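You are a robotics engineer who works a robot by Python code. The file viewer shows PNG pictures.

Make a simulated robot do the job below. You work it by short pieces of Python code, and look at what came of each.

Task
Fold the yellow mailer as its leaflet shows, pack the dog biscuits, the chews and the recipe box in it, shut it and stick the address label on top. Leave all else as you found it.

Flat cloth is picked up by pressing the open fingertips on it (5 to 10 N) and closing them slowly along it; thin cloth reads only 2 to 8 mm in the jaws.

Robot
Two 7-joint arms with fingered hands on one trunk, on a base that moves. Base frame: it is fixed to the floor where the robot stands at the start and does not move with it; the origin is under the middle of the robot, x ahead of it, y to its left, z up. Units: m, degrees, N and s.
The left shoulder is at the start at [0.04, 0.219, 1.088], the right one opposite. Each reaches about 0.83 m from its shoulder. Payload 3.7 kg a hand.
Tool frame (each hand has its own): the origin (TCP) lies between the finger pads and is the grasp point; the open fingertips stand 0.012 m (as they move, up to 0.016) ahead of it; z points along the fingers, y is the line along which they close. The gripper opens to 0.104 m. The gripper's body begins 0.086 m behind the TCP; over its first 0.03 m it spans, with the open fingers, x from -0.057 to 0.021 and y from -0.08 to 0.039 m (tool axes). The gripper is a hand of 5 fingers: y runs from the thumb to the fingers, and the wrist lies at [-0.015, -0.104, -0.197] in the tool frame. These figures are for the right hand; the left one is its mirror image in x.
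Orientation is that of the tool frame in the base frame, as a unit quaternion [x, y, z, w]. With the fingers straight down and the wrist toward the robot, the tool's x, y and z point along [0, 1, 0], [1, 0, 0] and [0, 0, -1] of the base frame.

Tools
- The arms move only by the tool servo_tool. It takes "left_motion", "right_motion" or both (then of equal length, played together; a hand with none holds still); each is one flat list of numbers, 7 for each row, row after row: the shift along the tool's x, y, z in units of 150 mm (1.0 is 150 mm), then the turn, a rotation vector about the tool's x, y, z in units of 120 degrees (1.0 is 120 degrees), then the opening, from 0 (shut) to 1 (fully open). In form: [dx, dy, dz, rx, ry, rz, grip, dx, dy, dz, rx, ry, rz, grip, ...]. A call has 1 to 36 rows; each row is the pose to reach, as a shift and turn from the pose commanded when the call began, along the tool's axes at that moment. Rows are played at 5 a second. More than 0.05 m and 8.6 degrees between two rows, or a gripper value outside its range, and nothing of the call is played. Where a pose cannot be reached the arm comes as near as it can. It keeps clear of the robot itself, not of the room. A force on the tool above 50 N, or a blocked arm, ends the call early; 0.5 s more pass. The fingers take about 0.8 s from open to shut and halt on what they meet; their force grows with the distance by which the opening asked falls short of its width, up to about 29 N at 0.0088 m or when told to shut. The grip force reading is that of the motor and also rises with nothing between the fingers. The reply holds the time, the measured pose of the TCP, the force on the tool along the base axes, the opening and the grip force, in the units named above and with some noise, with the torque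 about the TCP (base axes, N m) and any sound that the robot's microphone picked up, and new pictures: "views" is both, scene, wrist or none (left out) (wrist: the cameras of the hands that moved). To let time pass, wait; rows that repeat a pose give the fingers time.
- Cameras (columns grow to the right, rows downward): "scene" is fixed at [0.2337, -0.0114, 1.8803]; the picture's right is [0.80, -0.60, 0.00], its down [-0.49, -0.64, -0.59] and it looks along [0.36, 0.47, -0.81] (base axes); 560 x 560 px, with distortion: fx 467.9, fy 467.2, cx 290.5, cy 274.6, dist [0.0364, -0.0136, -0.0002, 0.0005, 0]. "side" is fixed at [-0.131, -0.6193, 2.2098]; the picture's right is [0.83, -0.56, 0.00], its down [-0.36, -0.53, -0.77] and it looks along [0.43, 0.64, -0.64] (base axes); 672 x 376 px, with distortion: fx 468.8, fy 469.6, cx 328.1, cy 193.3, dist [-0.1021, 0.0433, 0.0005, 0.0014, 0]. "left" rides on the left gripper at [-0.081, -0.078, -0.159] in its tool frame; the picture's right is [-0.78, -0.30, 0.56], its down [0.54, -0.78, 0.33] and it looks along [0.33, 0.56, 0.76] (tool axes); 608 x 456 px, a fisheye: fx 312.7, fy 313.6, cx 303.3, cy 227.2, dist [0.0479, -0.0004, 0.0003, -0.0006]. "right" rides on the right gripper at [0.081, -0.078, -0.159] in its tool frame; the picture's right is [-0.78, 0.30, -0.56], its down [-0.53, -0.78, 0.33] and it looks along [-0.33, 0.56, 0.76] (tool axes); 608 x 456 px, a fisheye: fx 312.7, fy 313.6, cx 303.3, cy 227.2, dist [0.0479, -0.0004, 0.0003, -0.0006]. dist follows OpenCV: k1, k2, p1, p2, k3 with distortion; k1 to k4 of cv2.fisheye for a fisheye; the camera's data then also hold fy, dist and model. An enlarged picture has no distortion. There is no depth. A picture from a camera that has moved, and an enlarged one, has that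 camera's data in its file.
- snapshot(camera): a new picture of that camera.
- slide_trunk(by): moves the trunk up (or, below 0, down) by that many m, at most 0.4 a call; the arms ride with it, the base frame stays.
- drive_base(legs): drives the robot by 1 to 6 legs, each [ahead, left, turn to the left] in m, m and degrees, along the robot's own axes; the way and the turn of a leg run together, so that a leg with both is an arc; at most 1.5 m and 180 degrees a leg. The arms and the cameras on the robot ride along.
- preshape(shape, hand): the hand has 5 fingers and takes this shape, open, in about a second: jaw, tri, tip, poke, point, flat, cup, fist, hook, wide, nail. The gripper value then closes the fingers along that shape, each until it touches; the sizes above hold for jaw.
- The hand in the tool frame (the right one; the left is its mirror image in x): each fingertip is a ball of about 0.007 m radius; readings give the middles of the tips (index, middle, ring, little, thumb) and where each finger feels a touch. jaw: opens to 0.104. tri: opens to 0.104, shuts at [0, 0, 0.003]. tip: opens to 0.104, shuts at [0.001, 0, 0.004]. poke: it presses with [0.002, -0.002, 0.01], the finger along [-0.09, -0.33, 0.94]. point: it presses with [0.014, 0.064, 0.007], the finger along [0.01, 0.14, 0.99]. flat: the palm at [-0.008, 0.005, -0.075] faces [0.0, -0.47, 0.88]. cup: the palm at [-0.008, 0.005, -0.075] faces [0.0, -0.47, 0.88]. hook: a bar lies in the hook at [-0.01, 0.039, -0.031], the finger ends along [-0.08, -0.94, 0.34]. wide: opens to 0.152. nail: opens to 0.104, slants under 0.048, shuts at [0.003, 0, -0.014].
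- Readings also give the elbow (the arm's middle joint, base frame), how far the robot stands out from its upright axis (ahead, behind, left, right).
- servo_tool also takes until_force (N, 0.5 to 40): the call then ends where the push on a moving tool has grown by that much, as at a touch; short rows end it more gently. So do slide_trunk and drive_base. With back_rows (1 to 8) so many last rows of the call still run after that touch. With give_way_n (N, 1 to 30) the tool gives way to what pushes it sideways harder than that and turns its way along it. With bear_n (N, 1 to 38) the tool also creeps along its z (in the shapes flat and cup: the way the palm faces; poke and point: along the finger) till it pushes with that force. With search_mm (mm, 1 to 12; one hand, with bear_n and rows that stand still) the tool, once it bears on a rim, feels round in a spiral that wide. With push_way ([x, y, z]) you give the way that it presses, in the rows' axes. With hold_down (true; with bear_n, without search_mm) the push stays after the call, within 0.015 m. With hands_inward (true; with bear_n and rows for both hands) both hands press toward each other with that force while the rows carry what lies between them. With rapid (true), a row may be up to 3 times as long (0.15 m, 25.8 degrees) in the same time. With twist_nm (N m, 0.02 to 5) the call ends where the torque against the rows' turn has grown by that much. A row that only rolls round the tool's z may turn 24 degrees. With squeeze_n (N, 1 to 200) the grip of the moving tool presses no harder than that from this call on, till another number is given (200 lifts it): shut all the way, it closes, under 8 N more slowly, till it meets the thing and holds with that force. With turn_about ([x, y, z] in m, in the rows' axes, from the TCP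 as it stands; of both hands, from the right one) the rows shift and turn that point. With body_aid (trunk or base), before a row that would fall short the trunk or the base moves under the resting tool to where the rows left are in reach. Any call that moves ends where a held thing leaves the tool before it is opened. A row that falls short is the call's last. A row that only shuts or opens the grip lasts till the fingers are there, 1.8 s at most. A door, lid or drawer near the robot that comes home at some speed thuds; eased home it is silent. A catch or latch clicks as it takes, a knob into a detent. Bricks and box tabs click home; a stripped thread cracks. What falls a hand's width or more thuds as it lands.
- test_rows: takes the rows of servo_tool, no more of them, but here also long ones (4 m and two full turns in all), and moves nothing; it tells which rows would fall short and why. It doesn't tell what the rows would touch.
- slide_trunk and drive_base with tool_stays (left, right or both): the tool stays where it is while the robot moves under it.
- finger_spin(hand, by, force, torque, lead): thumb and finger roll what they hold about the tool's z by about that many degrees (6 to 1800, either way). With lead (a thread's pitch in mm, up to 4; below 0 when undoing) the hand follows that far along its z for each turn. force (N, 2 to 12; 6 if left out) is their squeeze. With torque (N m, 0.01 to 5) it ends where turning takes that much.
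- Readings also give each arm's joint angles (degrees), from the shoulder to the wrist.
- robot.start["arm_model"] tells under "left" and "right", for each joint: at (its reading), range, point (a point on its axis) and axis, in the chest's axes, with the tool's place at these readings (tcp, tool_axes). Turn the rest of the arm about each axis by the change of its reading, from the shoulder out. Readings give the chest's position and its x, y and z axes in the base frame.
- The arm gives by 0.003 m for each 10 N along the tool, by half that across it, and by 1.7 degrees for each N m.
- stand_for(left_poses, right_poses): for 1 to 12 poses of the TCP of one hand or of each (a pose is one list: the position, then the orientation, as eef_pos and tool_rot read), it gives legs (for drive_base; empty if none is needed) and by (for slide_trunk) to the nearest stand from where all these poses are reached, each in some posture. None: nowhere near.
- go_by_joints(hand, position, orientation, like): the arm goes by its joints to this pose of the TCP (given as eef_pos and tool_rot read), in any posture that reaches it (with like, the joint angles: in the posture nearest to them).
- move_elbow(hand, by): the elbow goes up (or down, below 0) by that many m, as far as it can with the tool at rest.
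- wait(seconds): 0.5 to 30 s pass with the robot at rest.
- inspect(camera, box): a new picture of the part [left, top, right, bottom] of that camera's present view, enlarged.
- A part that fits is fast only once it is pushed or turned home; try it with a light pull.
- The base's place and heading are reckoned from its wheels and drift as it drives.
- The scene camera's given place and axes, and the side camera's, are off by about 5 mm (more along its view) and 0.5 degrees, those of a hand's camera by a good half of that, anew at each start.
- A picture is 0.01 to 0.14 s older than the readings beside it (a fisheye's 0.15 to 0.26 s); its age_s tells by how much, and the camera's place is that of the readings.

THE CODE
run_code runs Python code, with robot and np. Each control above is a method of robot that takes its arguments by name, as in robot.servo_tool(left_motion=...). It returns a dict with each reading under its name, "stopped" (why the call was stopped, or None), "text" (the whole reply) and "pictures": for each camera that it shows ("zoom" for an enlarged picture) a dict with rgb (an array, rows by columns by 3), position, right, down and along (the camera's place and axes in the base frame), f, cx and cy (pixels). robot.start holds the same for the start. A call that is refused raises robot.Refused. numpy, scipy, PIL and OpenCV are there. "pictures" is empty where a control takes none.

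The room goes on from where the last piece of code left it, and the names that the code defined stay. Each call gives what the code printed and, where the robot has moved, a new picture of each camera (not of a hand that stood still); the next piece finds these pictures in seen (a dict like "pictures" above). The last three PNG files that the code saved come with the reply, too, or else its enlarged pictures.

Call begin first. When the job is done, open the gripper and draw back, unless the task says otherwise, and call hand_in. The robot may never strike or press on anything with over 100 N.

Request:
begin()

```text
The code runs in /workdir/runs/start0.
time: 0.0
left_eef_pos: [0.355, 0.3955, 1.0592]
left_tool_rot: [0.707, 0.707, -0.001, 0.0]
left_contact_force: [-0.2, -0.2, -0.1]
left_ft_torque: [0.04, 0.01, 0.01]
left_gripper_width: 0.1039
left_gripper_force: 0.1
left_shape: jaw
left_fingertips: [[-0.006, 0.0573, 0.0033], [0.0111, 0.0581, 0.0044], [0.0282, 0.0597, 0.0004], [0.0426, 0.0565, -0.0191], [0.0001, -0.0594, 0.0021]]
left_joint angles: [-2.1, 86.4, 42.8, 122.3, 89.5, -94.6, 29.8]
left_elbow: [0.0518, 0.5377, 1.0788]
right_eef_pos: [0.4262, -0.0043, 1.1124]
right_tool_rot: [0.707, 0.707, -0.001, 0.001]
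right_contact_force: [0.1, 1.2, -0.2]
right_ft_torque: [-0.01, -0.01, -0.05]
right_gripper_width: 0.1037
right_gripper_force: 0.0
right_shape: jaw
right_fingertips: [[0.0057, 0.0574, 0.0032], [-0.0113, 0.0588, 0.0037], [-0.0284, 0.0592, -0.0007], [-0.0431, 0.0563, -0.0186], [-0.0001, -0.0594, 0.0019]]
right_joint angles: [114.6, 18.2, -73.9, 103.4, -99.0, 104.3, -97.6]
right_elbow: [0.3187, -0.2977, 1.2206]
trunk travel left (down, up): [-0.325, 0.146]
robot x, y, heading: [-0.0025, 0.0002, -0.2]
stands out: [0.502, 0.387, 0.605, 0.361]
chest position: [0.0011, 0.0018, 1.0883]
chest axes: [[1.0, 0.0, -0.0009], [0.0, 1.0, -0.0018], [0.0009, 0.0018, 1.0]]
at 0 s; pictures: scene, right, left, side
```

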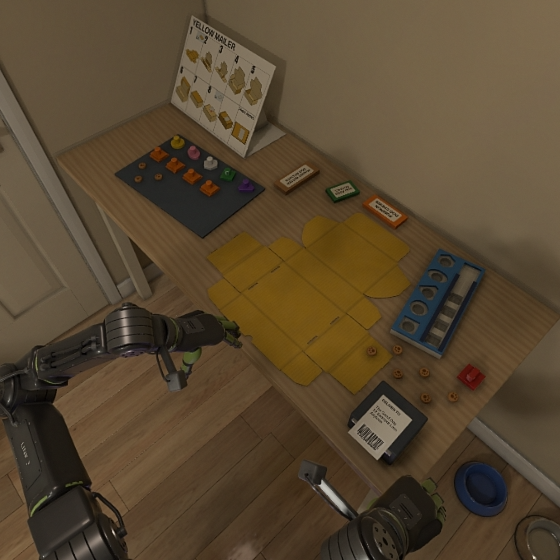

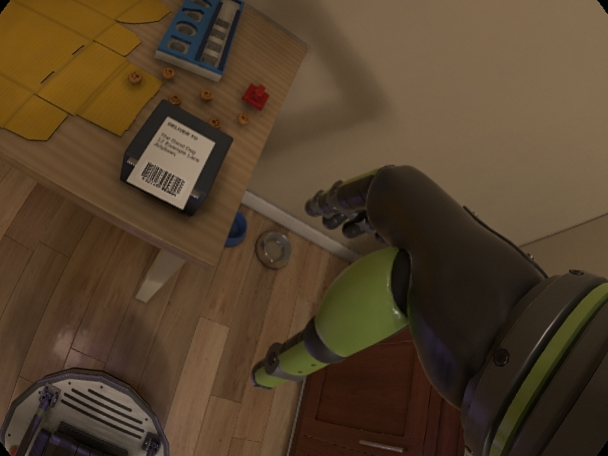

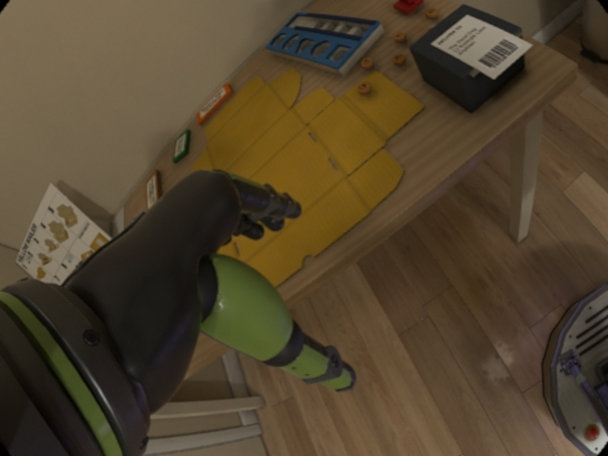

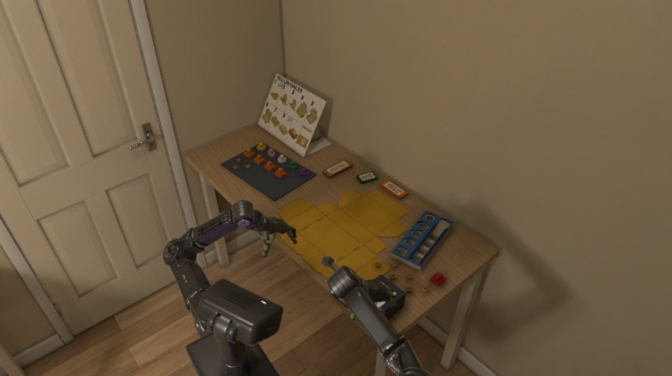

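```python
import time
from PIL import Image
print(robot.start.keys())
print(robot.start['arm_model'])
r=robot.inspect(camera='scene', box=[160,10,290,160])
print(r['text'])
print({k:(v if k!='rgb' else v.shape) for k,v in r['pictures']['zoom'].items()})
r=robot.inspect(camera='scene', box=[265,140,415,240])
r=robot.inspect(camera='scene', box=[195,195,425,425])
```

```text
dict_keys(['stopped', 'text', 'time', 'left_eef_pos', 'left_tool_rot', 'left_contact_force', 'left_ft_torque', 'left_gripper_width', 'left_gripper_force', 'left_shape', 'left_fingertips', 'left_joint angles', 'left_elbow', 'right_eef_pos', 'right_tool_rot', 'right_contact_force', 'right_ft_torque', 'right_gripper_width', 'right_gripper_force', 'right_shape', 'right_fingertips', 'right_joint angles', 'right_elbow', 'trunk travel left (down, up)', 'robot x, y, heading', 'stands out', 'chest position', 'chest axes', 'pictures', 'arm_model'])
{'left': {'at': [-2.08, 86.35, 42.82, 122.25, 89.55, -94.64, 29.78], 'range': [[-66.0, 170.0], [-23.0, 147.0], [-147.0, 147.0], [2.0, 144.0], [-164.0, 164.0], [-115.0, 115.0], [-172.0, 172.0]], 'point': [[0.0391, 0.1486, 0.0009], [0.0391, 0.2172, 0.001], [0.0388, 0.3121, -0.0049], [0.0535, 0.5346, -0.0055], [0.1216, 0.5054, 0.0551], [0.2493, 0.4064, 0.1715], [0.2825, 0.4065, 0.1276]], 'axis': [[0.0, -1.0, -0.0018], [0.9994, 0.0001, -0.0353], [0.0023, -0.9981, 0.0618], [0.6534, -0.0453, -0.7556], [-0.6414, 0.4971, -0.5844], [-0.3969, -0.8668, -0.3017], [-0.6026, -0.0019, 0.7981]], 'slides': [False, False, False, False, False, False, False], 'tcp': [0.3539, 0.3919, -0.0257], 'tool_axes': [[0.0006, 1.0, 0.0028], [1.0, -0.0006, 0.0009], [0.0009, 0.0028, -1.0]]}, 'right': {'at': [114.56, 18.23, -73.88, 103.44, -98.97, 104.34, -97.56], 'range': [[-66.0, 170.0], [-23.0, 147.0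], [-147.0, 147.0], [2.0, 144.0], [-164.0, 164.0], [-115.0, 115.0], [-172.0, 172.0]], 'point': [[0.0391, -0.1526, 0.0003], [0.0391, -0.2211, 0.0002], [0.1212, -0.2509, 0.0378], [0.3161, -0.3023, 0.1331], [0.3292, -0.2143, 0.1685], [0.3198, -0.0232, 0.2237], [0.3529, -0.0231, 0.1798]], 'axis': [[0.0, -1.0, -0.0018], [0.4165, 0.0016, -0.9091], [0.8635, -0.3135, 0.395], [-0.4791, -0.2652, 0.8368], [-0.0475, 0.9597, 0.277], [-0.7911, 0.1332, -0.597], [0.6026, 0.0022, -0.7981]], 'slides': [False, False, False, False, False, False, False], 'tcp': [0.4244, -0.0076, 0.0266], 'tool_axes': [[0.0001, 1.0, 0.0027], [1.0, -0.0001, 0.0009], [0.0009, 0.0027, -1.0]]}}
3.78 times; it has an f, cx and cy of its own
{'position': array([ 0.2337, -0.0114,  1.8803]), 'right': array([ 0.7985, -0.602 ,  0.    ]), 'down': array([-0.4861, -0.6448, -0.5899]), 'along': array([ 0.3551,  0.471 , -0.8075]), 'f': 1770.5, 'cx': 526.6, 'cy': 992.2, 'age_s': 0.019, 'rgb': (560, 560, 3)}
at 0 s; pictures: 002_zoom.png, 003_zoom.png, 004_zoom.png
```

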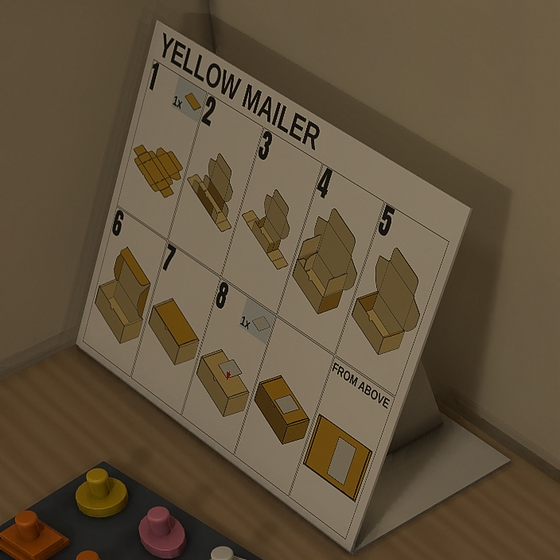

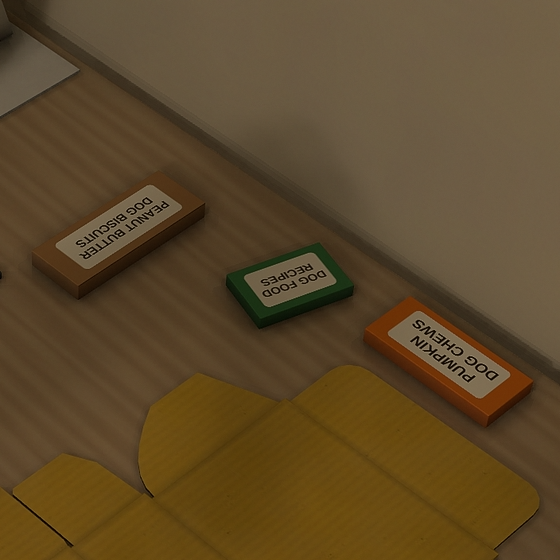

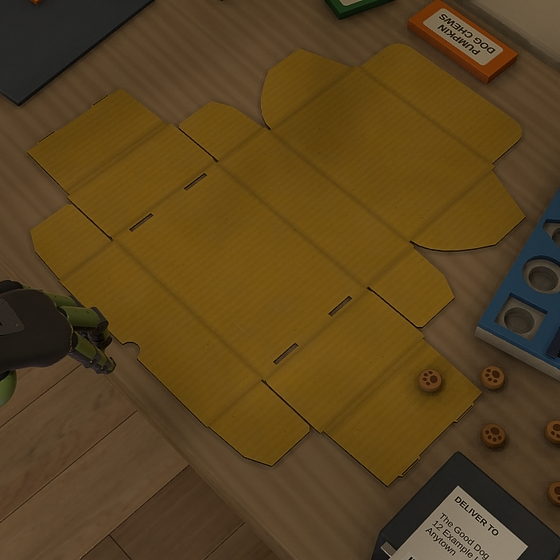

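```python
def zoom(cam, box, name=None, size=None, gain=1.0):
    r=robot.inspect(camera=cam, box=box)
    p=r['pictures']['zoom']
    if name:
        im=Image.fromarray(np.clip(p['rgb'].astype(float)*gain,0,255).astype(np.uint8))
        if size: im=im.resize((size,int(size*im.size[1]/im.size[0])),Image.LANCZOS)
        im.save(name)
    return p
zoom('scene',[180,35,235,90],'a.png',1000,1.7)
zoom('scene',[215,55,270,110],'b.png',1000,1.7)
zoom('scene',[172,68,252,148],'c.png',1100,1.7)
```

```text
at 0 s; pictures: a.png, b.png, c.png
```

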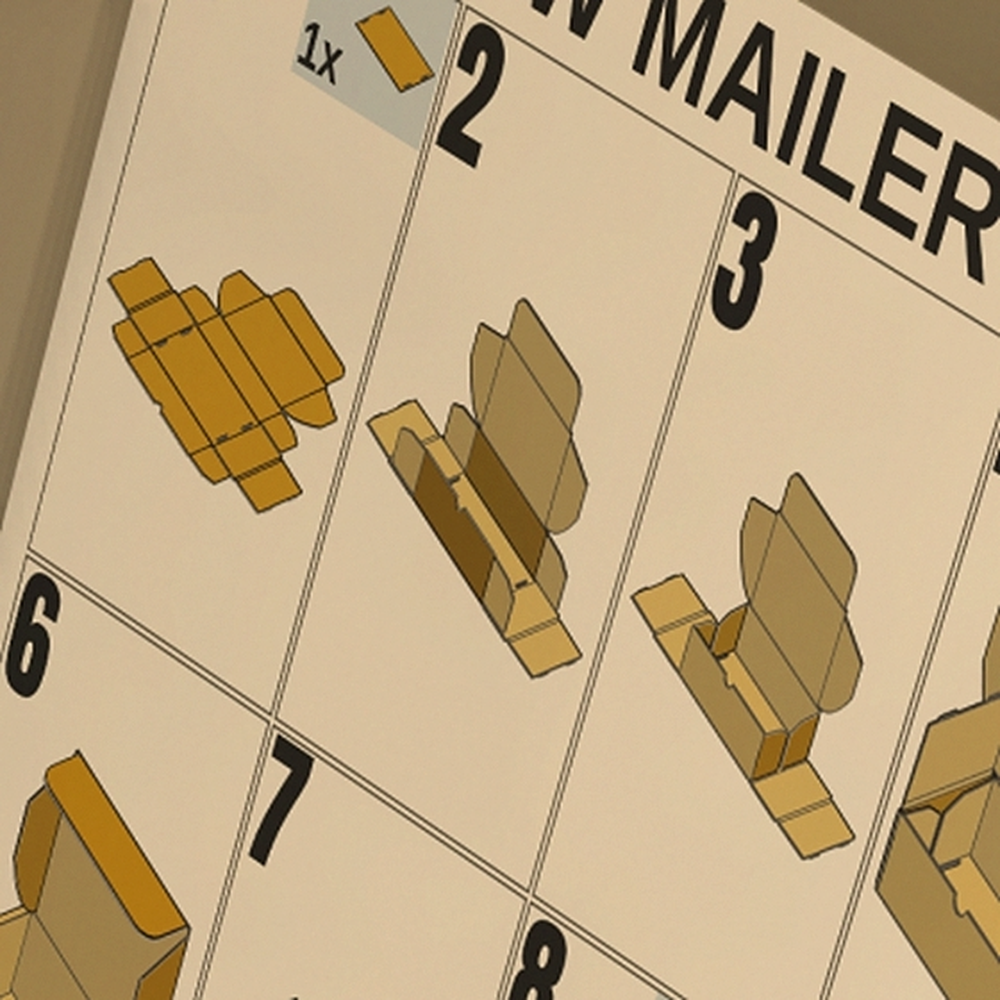

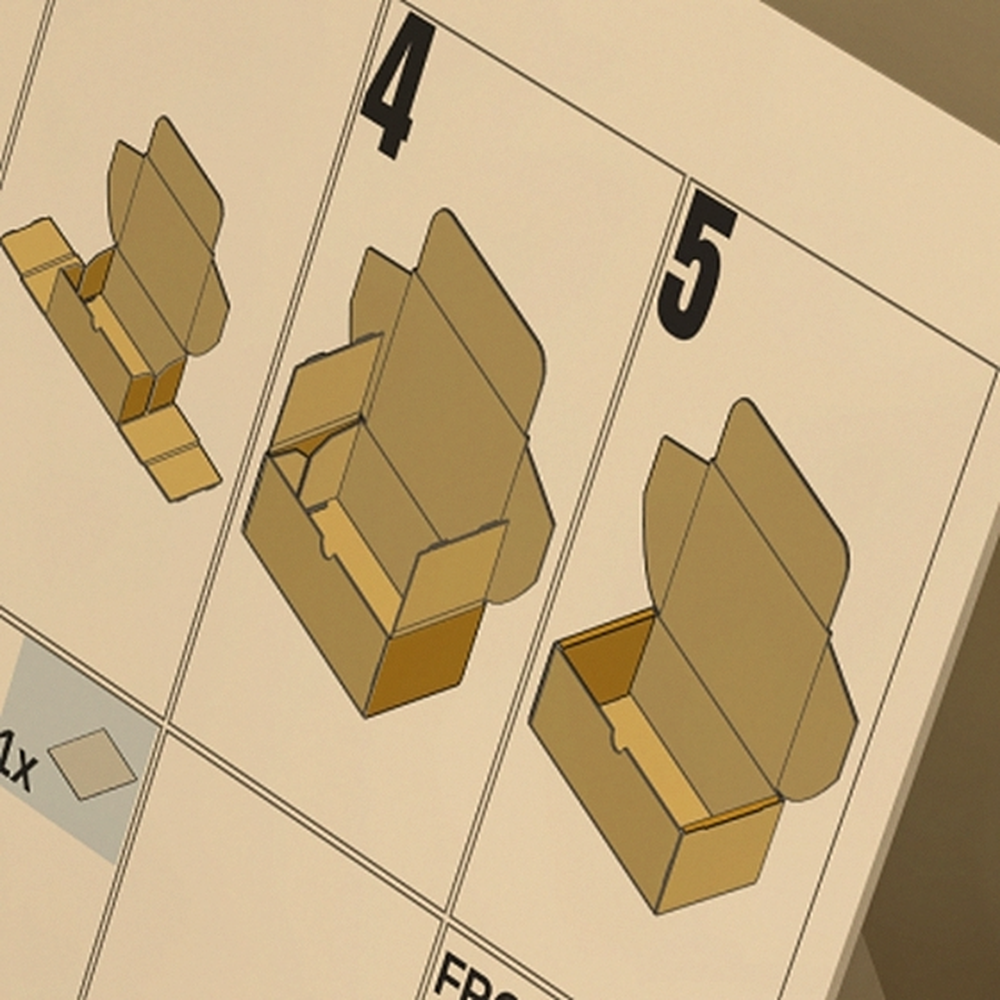

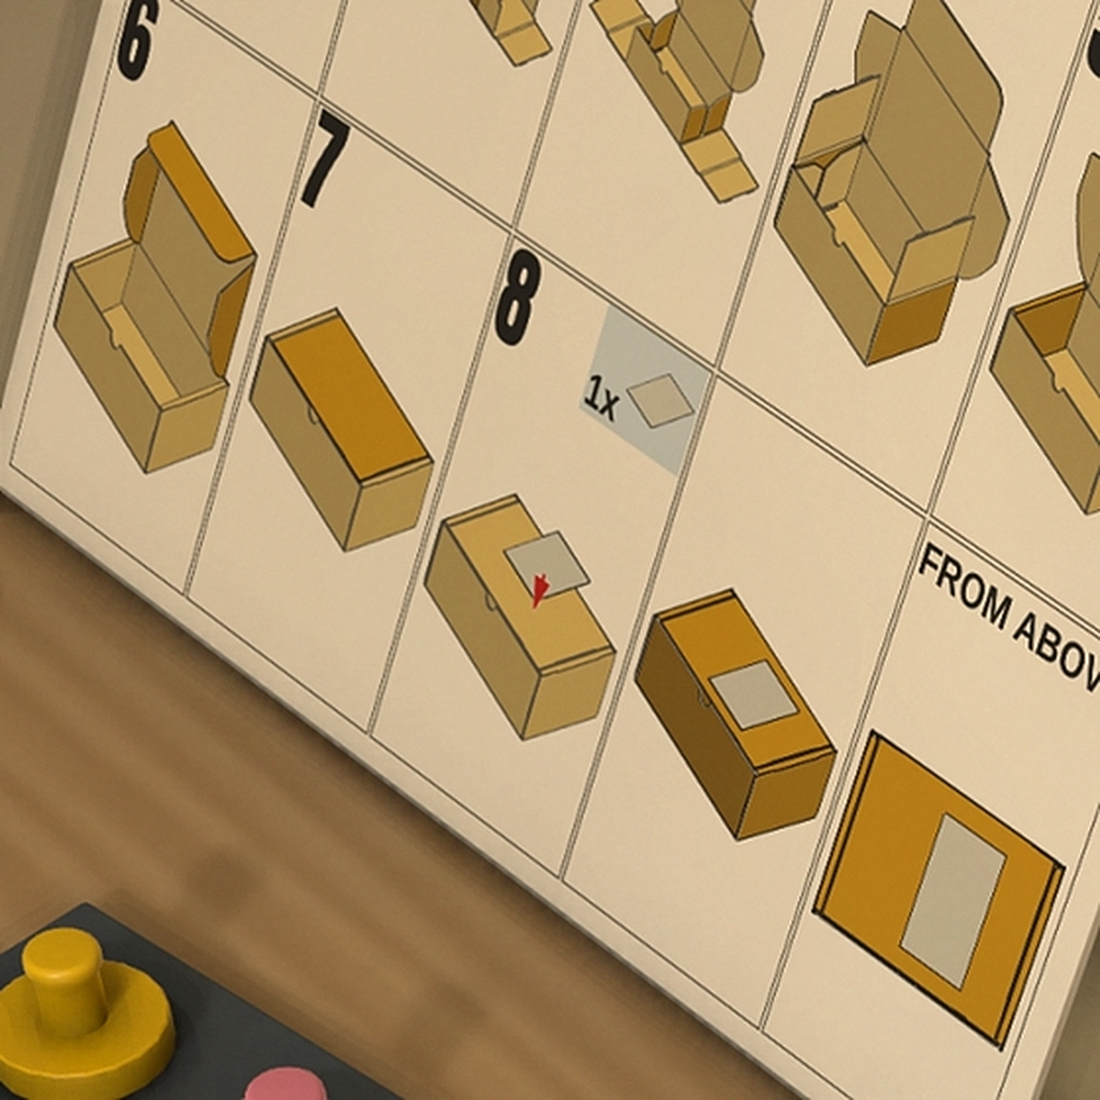

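```python
import cv2
from scipy.spatial.transform import Rotation as Rot
for k,v in robot.start['pictures'].items():
    print(k,{a:(b if a!='rgb' else b.shape) for a,b in v.items()})
def KD(p):
    K=np.array([[p['f'],0,p['cx']],[0,p.get('fy',p['f']),p['cy']],[0,0,1.]])
    return K,(np.array(p['dist'],float) if 'dist' in p and p['dist'] is not None else None)
def camR(p): return np.array([p['right'],p['down'],p['along']],float)
def isfish(p): return 'fish' in str(p.get('model',''))
def ray(p,uv):
    K,D=KD(p); uv=np.array(uv,float).reshape(-1,1,2)
    if D is None: n=(uv.reshape(-1,2)-K[:2,2])/np.array([K[0,0],K[1,1]])
    elif isfish(p): n=cv2.fisheye.undistortPoints(uv,K,D).reshape(-1,2)
    else: n=cv2.undistortPoints(uv,K,D).reshape(-1,2)
    d=np.c_[n,np.ones(len(n))]@camR(p)
    return d/np.linalg.norm(d,axis=1,keepdims=True)
def proj(p,X):
    K,D=KD(p); X=np.array(X,float).reshape(-1,3)
    c=(X-np.array(p['position']))@camR(p).T
    if D is None: return c[:,:2]/c[:,2:]*np.array([K[0,0],K[1,1]])+K[:2,2]
    if isfish(p):
        r=np.hypot(c[:,0],c[:,1]); th=np.arctan2(r,c[:,2]); t=th*(1+D[0]*th**2+D[1]*th**4+D[2]*th**6+D[3]*th**8)
        return c[:,:2]/np.maximum(r,1e-9)[:,None]*t[:,None]*np.array([K[0,0],K[1,1]])+K[:2,2]
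    return cv2.projectPoints(c.reshape(-1,1,3),np.zeros(3),np.zeros(3),K,D)[0].reshape(-1,2)
def onz(p,uv,z):
    d=ray(p,uv); o=np.array(p['position']); t=(z-o[2])/d[:,2]
    return o+d*t[:,None]
def tri(obs):
    A=np.zeros((3,3));b=np.zeros(3)
    for p,uv in obs:
        d=ray(p,uv)[0];M=np.eye(3)-np.outer(d,d);A+=M;b+=M@np.array(p['position'])
    X=np.linalg.solve(A,b)
    return X,[np.linalg.norm(np.cross(X-np.array(p['position']),ray(p,uv)[0])) for p,uv in obs]
S=robot.start['pictures']
np.set_printoptions(precision=4,suppress=True,linewidth=150)
print(tri([(S['scene'],(371.5,351)),(S['right'],(135,77)),(S['left'],(364,88))]))
print(tri([(S['scene'],(355,395)),(S['right'],(122,135)),(S['left'],(424,106))]))
print(tri([(S['scene'],(305,386)),(S['right'],(46,140)),(S['left'],(404,172))]))
zoom('scene',[335,325,495,485],'a.png',1000,1.5)
zoom('right',[90,40,290,240],'b.png',1000,1.5)
zoom('left',[380,0,560,140],'c.png',1000,1.5)
```

```text
scene {'position': array([ 0.2337, -0.0114,  1.8803]), 'right': array([ 0.7985, -0.602 ,  0.    ]), 'down': array([-0.4861, -0.6448, -0.5899]), 'along': array([ 0.3551,  0.471 , -0.8075]), 'f': 467.9, 'cx': 290.5, 'cy': 274.6, 'fy': 467.2, 'dist': array([ 0.0364, -0.0136, -0.0002,  0.0005,  0.    ]), 'model': 'radial', 'age_s': 0.019, 'rgb': (560, 560, 3)}
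right {'position': array([0.3479, 0.0772, 1.2719]), 'right': array([ 0.2967, -0.7746,  0.5584]), 'down': array([-0.7767, -0.536 , -0.3307]), 'along': array([ 0.5555, -0.3356, -0.7608]), 'f': 312.7, 'cx': 303.3, 'cy': 227.2, 'fy': 313.6, 'dist': array([ 0.0479, -0.0004,  0.0003, -0.0006]), 'model': 'fisheye', 'age_s': 0.234, 'rgb': (456, 608, 3)}
left {'position': array([0.2777, 0.3142, 1.2175]), 'right': array([-0.2953, -0.7769, -0.556 ]), 'down': array([-0.7774,  0.5338, -0.3329]), 'along': array([ 0.5554,  0.334 , -0.7616]), 'f': 312.7, 'cx': 303.3, 'cy': 227.2, 'fy': 313.6, 'dist': array([ 0.0479, -0.0004,  0.0003, -0.0006]), 'model': 'fisheye', 'age_s': 0.227, 'rgb': (456, 608, 3)}
side {'position': array([-0.131 , -0.6193,  2.2098]), 'right': array([ 0.8262, -0.5633,  0.    ]), 'down': array([-0.3587, -0.526 , -0.7711]), 'along': array([ 0.4344,  0.6371, -0.6367]), 'f': 468.8, 'cx': 328.1, 'cy': 193.3, 'fy': 469.6, 'dist': array([-0.1021,  0.0433,  0.0005,  0.0014,  0.    ]), 'model': 'radial', 'age_s': 0.031, 'rgb': (376, 672, 3)}
(array([0.6945, 0.2766, 0.8722]), [np.float64(0.003898527459750438), np.float64(0.002078046510158665), np.float64(0.0021097554105545023)])
(array([0.596 , 0.2228, 0.8605]), [np.float64(0.00268220216786563), np.float64(0.00275386712060892), np.float64(0.0011888723887417026)])
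(array([0.5195, 0.3059, 0.86  ]), [np.float64(0.004655307582915273), np.float64(0.003579263439124341), np.float64(0.0014430417395001303)])
at 0 s; pictures: a.png, b.png, c.png
```

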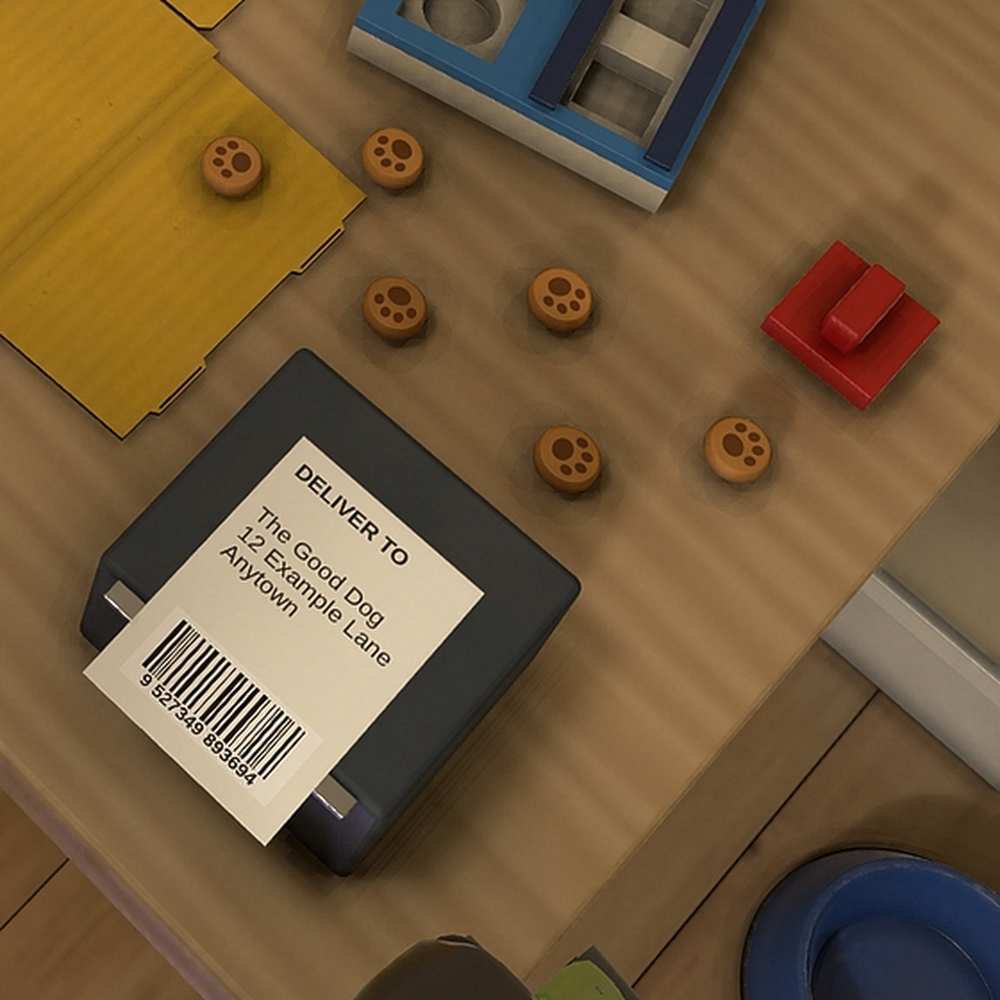

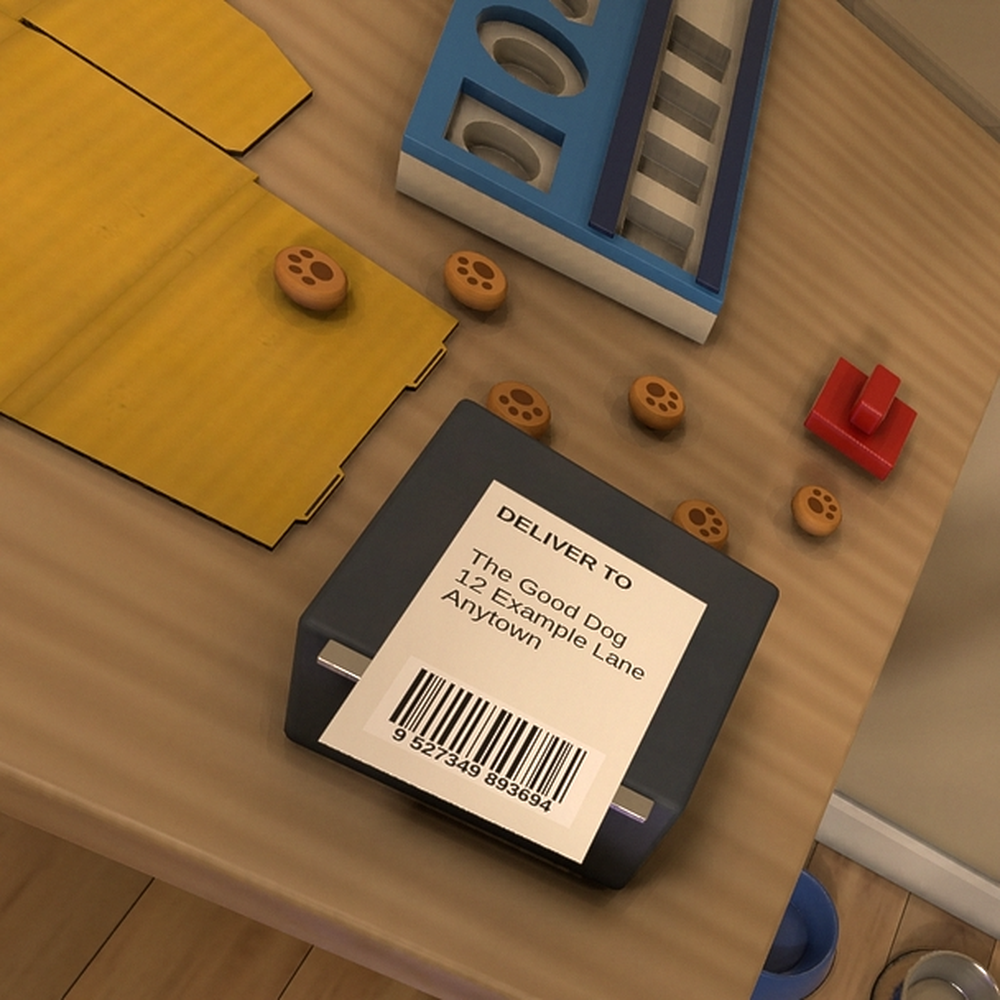

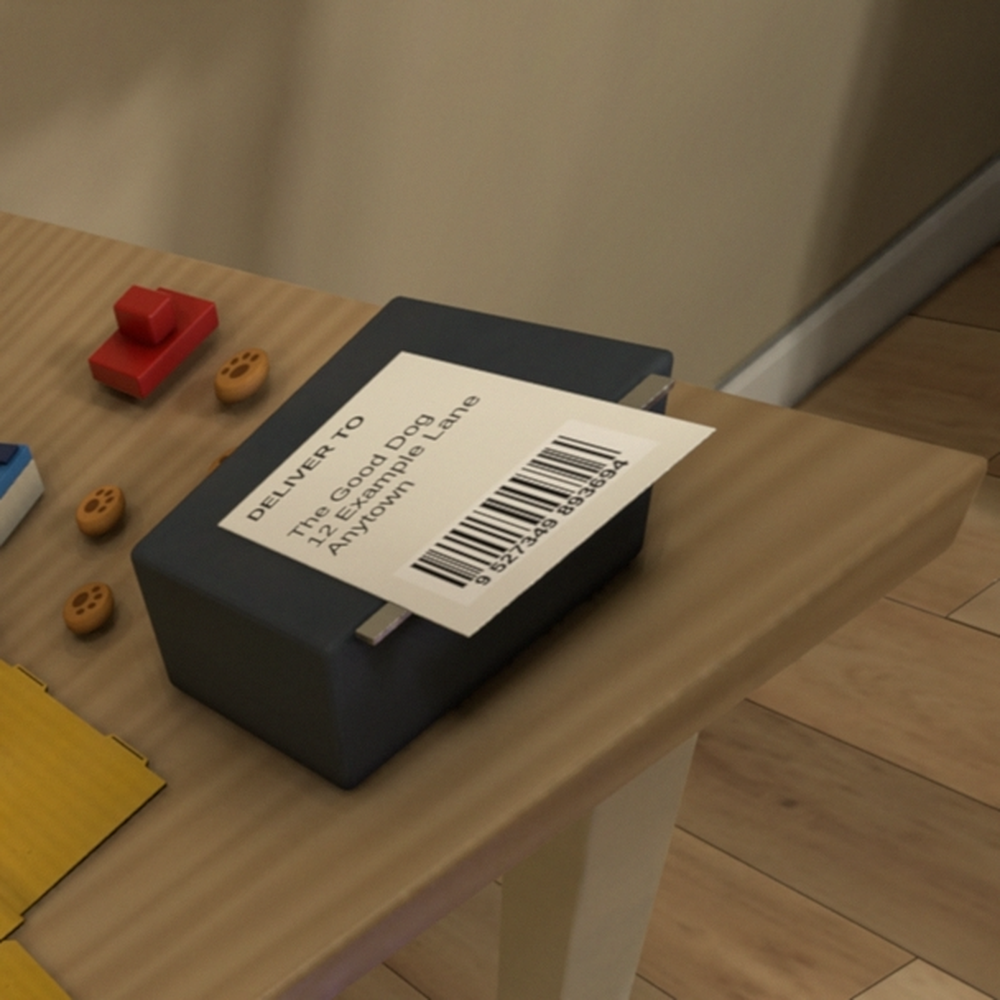

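```python
from PIL import ImageDraw
def ortho(p,xr,yr,z,res=0.001,name=None,gain=1.5,grid=0.05):
    # image up = +x, left = +y
    xs=np.arange(xr[1],xr[0],-res); ys=np.arange(yr[1],yr[0],-res)
    X,Y=np.meshgrid(xs,ys,indexing='ij')
    P=np.stack([X,Y,np.full_like(X,z)],-1).reshape(-1,3)
    uv=proj(p,P).reshape(len(xs),len(ys),2).astype(np.float32)
    im=cv2.remap(p['rgb'],uv[...,0],uv[...,1],cv2.INTER_CUBIC)
    im=np.clip(im.astype(float)*gain,0,255).astype(np.uint8)
    I=Image.fromarray(im)
    if grid:
        d=ImageDraw.Draw(I,'RGBA')
        for x in np.arange(np.ceil(xr[0]/grid)*grid,xr[1],grid):
            r=(xr[1]-x)/res; d.line([(0,r),(I.size[0],r)],fill=(0,255,255,70)); d.text((2,r),'%.2f'%x,fill=(255,255,255,255))
        for y in np.arange(np.ceil(yr[0]/grid)*grid,yr[1],grid):
            c=(yr[1]-y)/res; d.line([(c,0),(c,I.size[1])],fill=(0,255,255,70)); d.text((c+2,2),'%.2f'%y,fill=(255,255,255,255))
    if name: I.save(name)
    return I
S0={k:v for k,v in S.items()}
ortho(S['scene'],(0.4,1.15),(-0.1,1.5),0.858,0.00125,'a.png')
pz=zoom('scene',[195,195,425,425])
Z0=pz
ortho(pz,(0.45,1.05),(0.15,0.9),0.860,0.0006,'b.png')
```

```text
at 0 s; pictures: a.png, b.png
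```

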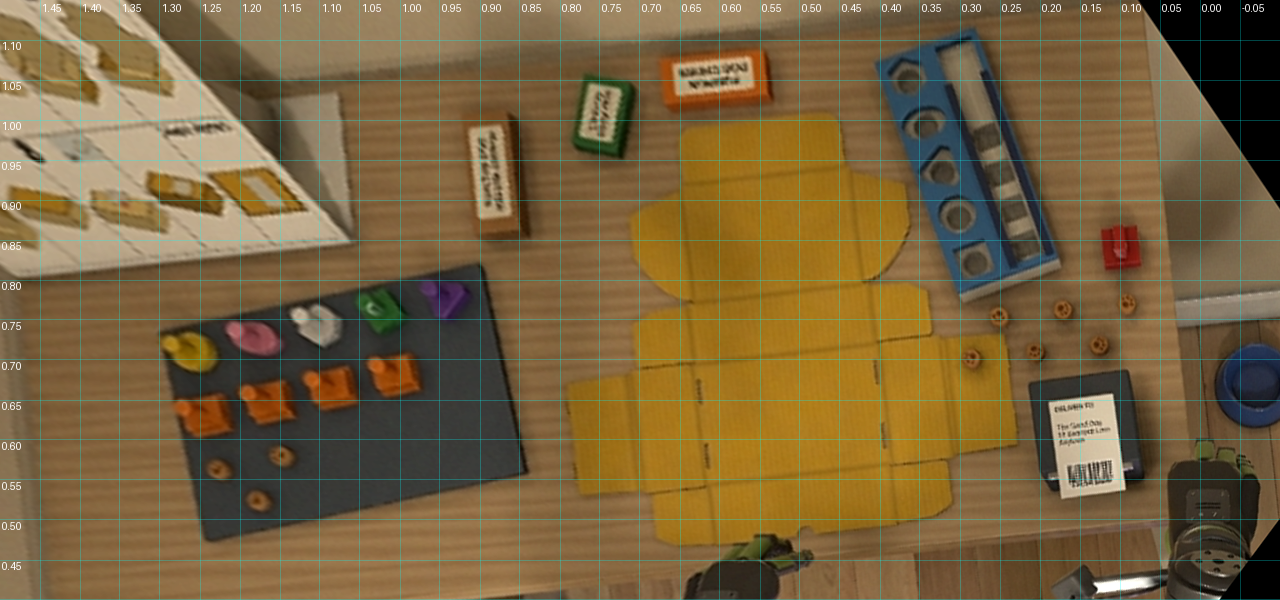

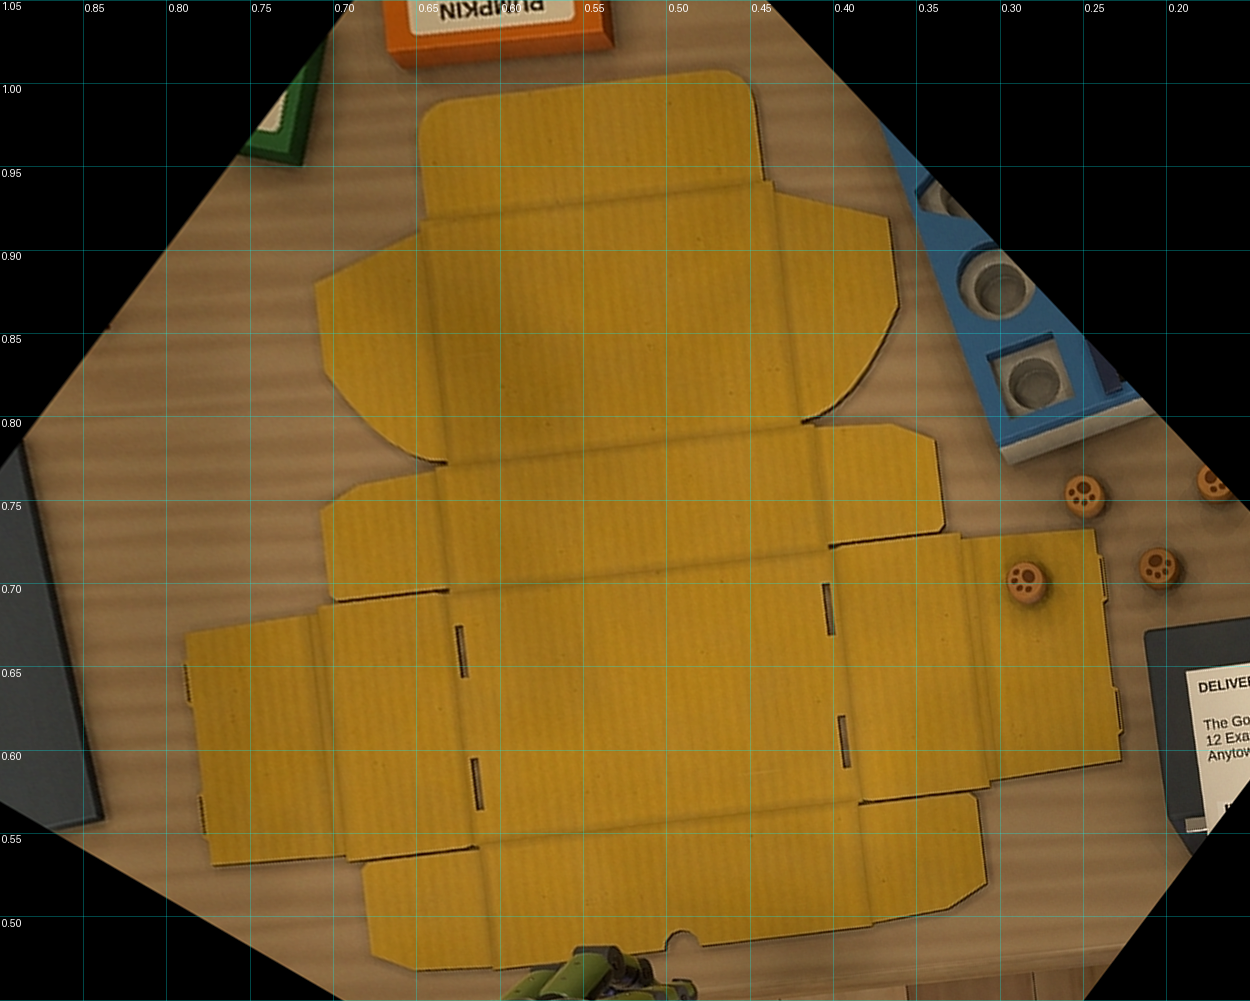

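```python
ST={}
def upd(r):
    global ST
    ST={**ST,**{k:v for k,v in r.items() if k!='pictures'}}
    return r
upd(robot.start)
r=upd(robot.slide_trunk(by=0.12))
print(r['text'])
r=upd(robot.drive_base(legs=[[0.0,0.445,0],[0.12,0,6.5]]))
print(r['text'])
```

```text
time: 2.0
left_eef_pos: [0.3563, 0.3945, 1.1783]
left_tool_rot: [0.707, 0.707, -0.002, 0.0]
left_contact_force: [-0.3, 0.3, 1.0]
left_ft_torque: [0.02, 0.0, 0.02]
left_gripper_width: 0.1039
left_gripper_force: 0.0
left_shape: jaw
left_fingertips: [[-0.006, 0.0573, 0.0033], [0.0111, 0.0581, 0.0044], [0.0282, 0.0597, 0.0004], [0.0426, 0.0565, -0.0191], [0.0001, -0.0594, 0.0021]]
left_joint angles: [-1.9, 86.2, 42.9, 122.4, 89.6, -94.9, 29.8]
left_elbow: [0.0541, 0.5349, 1.2008]
right_eef_pos: [0.426, -0.0026, 1.232]
right_tool_rot: [0.707, 0.707, -0.002, 0.0]
right_contact_force: [0.1, -0.2, 0.1]
right_ft_torque: [0.01, 0.0, 0.01]
right_gripper_width: 0.1037
right_gripper_force: 0.0
right_shape: jaw
right_fingertips: [[0.0057, 0.0574, 0.0032], [-0.0113, 0.0588, 0.0037], [-0.0284, 0.0592, -0.0007], [-0.0431, 0.0563, -0.0186], [-0.0001, -0.0594, 0.0019]]
right_joint angles: [114.6, 18.3, -73.9, 103.6, -98.8, 104.4, -97.4]
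right_elbow: [0.3158, -0.298, 1.3414]
trunk travel left (down, up): [-0.445, 0.026]
robot x, y, heading: [-0.0025, 0.0002, -0.2]
stands out: [0.502, 0.311, 0.605, 0.361]
chest position: [0.0024, 0.003, 1.2078]
chest axes: [[1.0, 0.0, -0.0017], [0.0, 1.0, -0.0019], [0.0017, 0.0019, 1.0]]
time: 6.6
left_eef_pos: [0.4238, 0.8901, 1.1791]
left_tool_rot: [0.664, 0.748, -0.002, -0.001]
left_contact_force: [-0.1, 0.1, 0.5]
left_ft_torque: [-0.01, 0.02, 0.01]
left_gripper_width: 0.1039
left_gripper_force: 0.1
left_shape: jaw
left_fingertips: [[-0.006, 0.0573, 0.0033], [0.0111, 0.0581, 0.0044], [0.0282, 0.0597, 0.0004], [0.0426, 0.0565, -0.0191], [0.0001, -0.0594, 0.0021]]
left_joint angles: [-1.9, 86.4, 42.9, 122.2, 89.8, -94.9, 29.8]
left_elbow: [0.1077, 0.9952, 1.2005]
right_eef_pos: [0.5401, 0.5008, 1.2325]
right_tool_rot: [0.663, 0.748, -0.002, 0.0]
right_contact_force: [-0.1, -0.2, 0.8]
right_ft_torque: [0.01, 0.02, -0.02]
right_gripper_width: 0.1036
right_gripper_force: 0.2
right_shape: jaw
right_fingertips: [[0.0057, 0.0574, 0.0032], [-0.0113, 0.0588, 0.0037], [-0.0284, 0.0592, -0.0007], [-0.0431, 0.0563, -0.0186], [-0.0001, -0.0594, 0.0019]]
right_joint angles: [114.7, 18.1, -73.8, 103.4, -98.8, 104.5, -97.5]
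right_elbow: [0.4685, 0.1974, 1.3416]
trunk travel left (down, up): [-0.444, 0.027]
robot x, y, heading: [0.1162, 0.4548, 7.1]
stands out: [0.503, 0.311, 0.605, 0.36]
chest position: [0.1195, 0.457, 1.2081]
chest axes: [[0.9928, 0.1199, -0.0023], [-0.1199, 0.9928, -0.0019], [0.002, 0.0022, 1.0]]
at 7 s; pictures: scene, right, left, side
```

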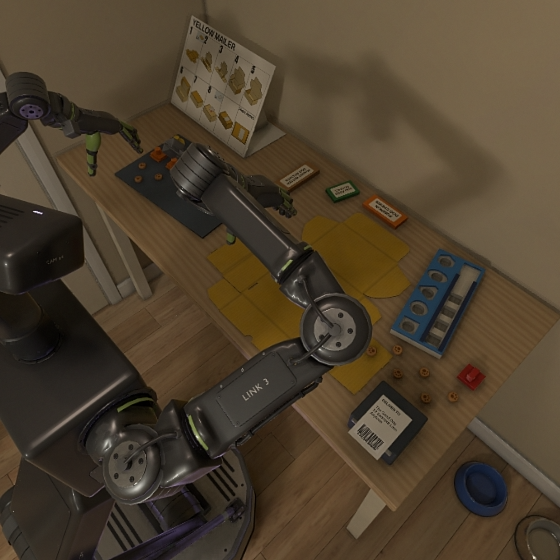

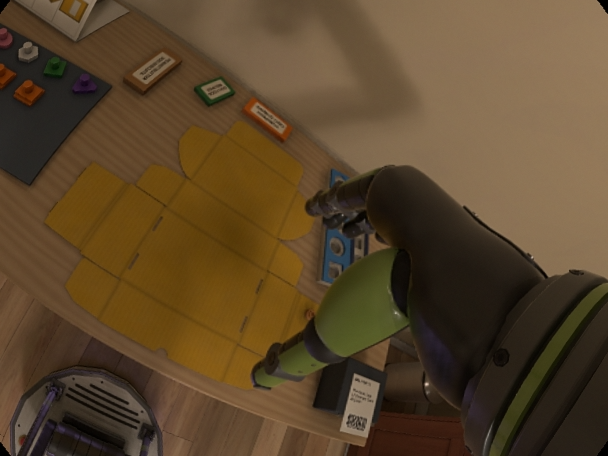

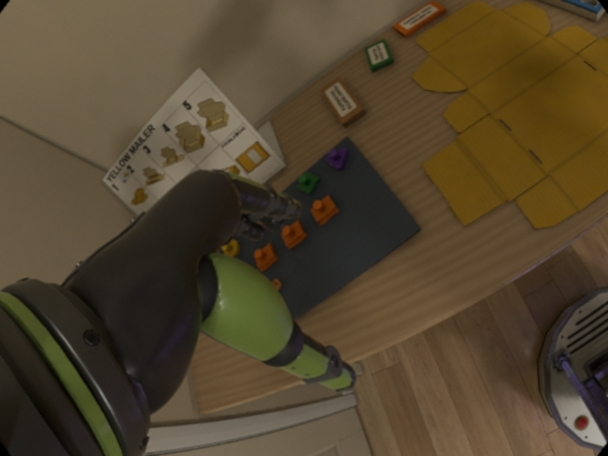

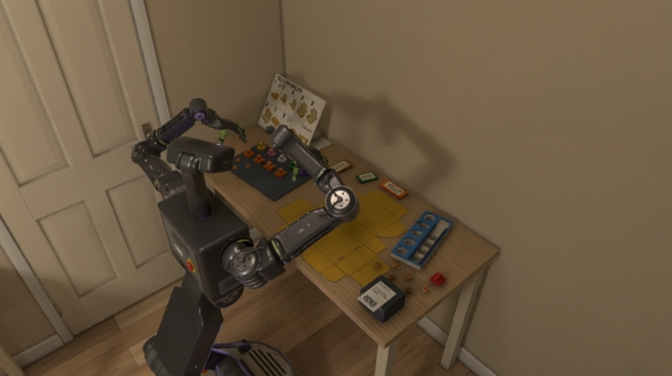

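```python
from scipy.spatial.transform import Slerp
from scipy.optimize import least_squares
import pickle
YAW=np.radians(6.3); RW=Rot.from_euler('z',YAW).as_matrix(); OW=np.array([0.633,0.507,0.858])
def W2B(p): return OW+np.asarray(p,float)@RW.T
def B2W(p): return (np.asarray(p,float)-OW)@RW
def nrm(v): v=np.asarray(v,float); return v/np.linalg.norm(v)
def RZY(z,y):
    z=nrm(z); y=np.asarray(y,float); y=nrm(y-z*(y@z)); return np.c_[np.cross(y,z),y,z]
def rx(a): return Rot.from_euler('x',a,degrees=True).as_matrix()
def ry(a): return Rot.from_euler('y',a,degrees=True).as_matrix()
def rz(a): return Rot.from_euler('z',a,degrees=True).as_matrix()
RD=RZY([0,0,-1],[1,0,0])
def ori(yaw=0,pitch=0,roll=0):
    # pitch>0: fingers swing forward; roll about forward axis; yaw about up (work frame)
    return rz(yaw)@rx(roll)@ry(-pitch)@RD
def pose(h):
    return B2W(ST[h+'_eef_pos']), RW.T@Rot.from_quat(ST[h+'_tool_rot']).as_matrix()
def force(h): return np.array(ST[h+'_contact_force'])@RW
AM=robot.start['arm_model']
def fk(h,q,full=False):
    m=AM[h]; R=np.eye(3); t=np.zeros(3); pts=[]
    for i in range(7):
        a=nrm(m['axis'][i]); p=np.array(m['point'][i]); pts.append(R@p+t)
        Ri=Rot.from_rotvec(a*np.radians(q[i]-m['at'][i])).as_matrix()
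        t=t+R@(p-Ri@p); R=R@Ri
    P=R@np.array(m['tcp'])+t; Rt=R@np.array(m['tool_axes']).T
    C=np.array(ST['chest axes']).T; c=np.array(ST['chest position'])
    P=B2W(C@P+c); Rt=RW.T@C@Rt
    if full: return P,Rt,B2W(np.array(pts)@C.T+c)
    return P,Rt
for h in ('left','right'):
    P,R,pts=fk(h,ST[h+'_joint angles'],True); p,r=pose(h); print(P,p,np.degrees(Rot.from_matrix(R.T@r).magnitude())); print(pts)
def ik(h,p,R,q0,w=0.002):
    rg=np.array(AM[h]['range']); q0=np.clip(np.array(q0,float),rg[:,0]+3.01,rg[:,1]-3.01)
    def f(q):
        P,Rt=fk(h,q); return np.r_[(P-p)*100,Rot.from_matrix(Rt.T@R).as_rotvec()*20,(q-q0)*w]
    s=least_squares(f,q0,bounds=(rg[:,0]+3,rg[:,1]-3),max_nfev=60)
    return s.x,np.linalg.norm(s.fun[:3])/100,np.degrees(np.linalg.norm(s.fun[3:6])/20)
CMD={h:pose(h) for h in ('left','right')}; GR={'left':1.0,'right':1.0}
def interp(p0,R0,g0,wps,step,astep):
    out=[]
    for w in wps:
        p=np.array(w[0],float) if w[0] is not None else p0
        R=w[1] if len(w)>1 and w[1] is not None else R0
        g=w[2] if len(w)>2 and w[2] is not None else g0
        rv=Rot.from_matrix(R0.T@R).as_rotvec()
        n=max(1,int(np.ceil(np.linalg.norm(p-p0)/step-1e-6)),int(np.ceil(np.degrees(np.linalg.norm(rv))/astep-1e-6)))
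        if len(w)>3: n=max(n,w[3])
        for i in range(1,n+1):
            s=i/n; out.append((p0+(p-p0)*s,R0@Rot.from_rotvec(rv*s).as_matrix(),g0+(g-g0)*s))
        p0,R0,g0=p,R,g
    return out
def torows(p0,R0,path):
    rows=[]
    for p,R,g in path:
        rows+=list(R0.T@(p-p0)/0.15)+list(np.degrees(Rot.from_matrix(R0.T@R).as_rotvec())/120)+[float(np.clip(g,0,1))]
    return [float(x) for x in rows]
def rep(hs=('left','right')):
    for h in hs:
        p,R=pose(h); print(' ',h[0].upper(),'p',p,'F',force(h).round(1),'w %.4f gf %.1f'%(ST[h+'_gripper_width'],ST[h+'_gripper_force']),'q',np.round(ST[h+'_joint angles']).astype(int))
KNOWN=('time','left_','right_','trunk travel','robot x','stands out','chest ')
def extra(r):
    for l in r['text'].split('\n'):
        if not l.startswith(KNOWN) or 'touch' in l: print('  >>',l)
def sync(h): CMD[h]=pose(h)
def mv(L=None,R=None,step=0.025,astep=7,quiet=False,**kw):
    W={h:w for h,w in (('left',L),('right',R)) if w is not None}
    for h in W:
        p,Rm=pose(h)
        if np.linalg.norm(force(h))<2.0 and (np.linalg.norm(p-CMD[h][0])>0.002 or np.degrees(Rot.from_matrix(Rm.T@CMD[h][1]).magnitude())>1.0): sync(h)
    paths={h:interp(*CMD[h],GR[h],w,step,astep) for h,w in W.items()}
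    n=max(len(p) for p in paths.values())
    for h in paths: paths[h]+= [paths[h][-1]]*(n-len(paths[h]))
    for i in range(0,n,36):
        a={h+'_motion':torows(*CMD[h],paths[h][i:i+36]) for h in paths}
        r=upd(robot.servo_tool(**a,**kw))
        extra(r)
        for h in paths:
            l=paths[h][i:i+36][-1]; CMD[h]=(l[0],l[1]); GR[h]=l[2]
            if r['stopped'] or 'bear_n' in kw or 'give_way_n' in kw: sync(h)
        if r['stopped']:
            print('  STOPPED:',r['stopped']); break
    if not quiet: rep(list(W))
    return r
def test(h,wps):
    path=interp(*CMD[h],GR[h],wps,10,1000)
    r=robot.test_rows(**{h+'_motion':torows(*CMD[h],path)}); extra(r); return r
def goj(h,p,R,like=None):
    kw={} if like is None else {'like':[float(x) for x in like]}
    r=upd(robot.go_by_joints(hand=h,position=[float(x) for x in W2B(p)],orientation=[float(x) for x in Rot.from_matrix(RW@R).as_quat()],**kw)); extra(r); sync(h); rep([h]); return r
def shape(h,s):
    r=upd(robot.preshape(shape=s,hand=h)); GR[h]=1.0; extra(r); print(h,s,ST[h+'_fingertips']); return r
rng=np.random.default_rng(0)
for h,p in (('right',[-0.05,-0.15,0.15]),('left',[-0.05,0.15,0.15])):
    rg=np.array(AM[h]['range'])
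    for i in range(10):
        q,e,ea=ik(h,np.array(p),ori(),rg[:,0]+(rg[:,1]-rg[:,0])*(0.2+0.6*rng.random(7)))
        if e<0.002: print(h,q.round(),fk(h,q,True)[2][3])
```

```text
[-0.1671  0.402   0.3239] [-0.1659  0.4037  0.3211] 0.10531525038806612
[[-0.4783  0.1556  0.3506]
 [-0.479   0.2242  0.3506]
 [-0.4803  0.3191  0.3446]
 [-0.4679  0.5418  0.3438]
 [-0.3996  0.5134  0.4046]
 [-0.2711  0.416   0.5214]
 [-0.238   0.4163  0.4774]]
[-0.0925  0.0039  0.3766] [-0.093   0.004   0.3745] 0.14624896439040908
[[-0.4752 -0.1455  0.3506]
 [-0.4745 -0.214   0.3506]
 [-0.3921 -0.2427  0.3883]
 [-0.1966 -0.2915  0.4838]
 [-0.1846 -0.2033  0.5191]
 [-0.1963 -0.0122  0.5741]
 [-0.1634 -0.0119  0.5301]]
right [ 101.   49. -103.  124.   56.  -74.   82.] [-0.2528 -0.4386  0.3883]
right [  51.   38.  -44.  124. -142.  104. -125.] [-0.2613 -0.3955  0.2002]
right [-50. 144.  41. 124.  61. -51.  98.] [-0.2594 -0.3876  0.5073]
right [  41.   26.  -29.  124.   26. -112.   41.] [-0.2703 -0.3417  0.1433]
right [  76.   49.  -74.  124. -130.   88. -109.] [-0.2539 -0.4372  0.3002]
right [ 101.   49. -104.  124. -124.   74.  -98.] [-0.2528 -0.4385  0.3887]
right [  41.   26.  -29.  124.   26. -112.   41.] [-0.2702 -0.3417  0.1434]
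right [  41.   26.  -29.  124.   26. -112.   41.] [-0.2702 -0.3417  0.1434]
left [ 59.  39. -54. 122.  41. -99.  61.] [-0.2548  0.4147  0.2302]
left [-55. 144.  48. 122.  61. -55.  96.] [-0.2548  0.4009  0.4902]
left [  91.   47.  -92.  122. -126.   80. -101.] [-0.2483  0.4429  0.353 ]
left [  50.   33.  -42.  122.   34. -106.   53.] [-0.2606  0.3857  0.1856]
left [  43.   24.  -32.  122.   25. -112.   42.] [-0.2686  0.3442  0.1448]
left [ 100.   46. -103.  122.   56.  -74.   83.] [-0.2486  0.4399  0.3883]
left [  82.   46.  -81.  122. -129.   86. -105.] [-0.2489  0.4414  0.3203]
at 7 s; pictures: none, as the robot has not moved
```

```python
p=zoom('left',[95,60,295,260],'a.png',1200,1.5)
ps=zoom('scene',[160,10,290,160])
src=np.float32([[157,21],[472,208],[353,553],[75,345]])
H=cv2.getPerspectiveTransform(src,np.float32([[0,0],[1400,0],[1400,1000],[0,1000]]))
Image.fromarray(np.clip(cv2.warpPerspective(ps['rgb'],H,(1400,1000),flags=cv2.INTER_CUBIC)*1.7,0,255).astype(np.uint8)).save('b.png')
p=zoom('left',[190,85,290,185],'c.png',1200,1.5)
```

```text
at 7 s; pictures: a.png, b.png, c.png
```

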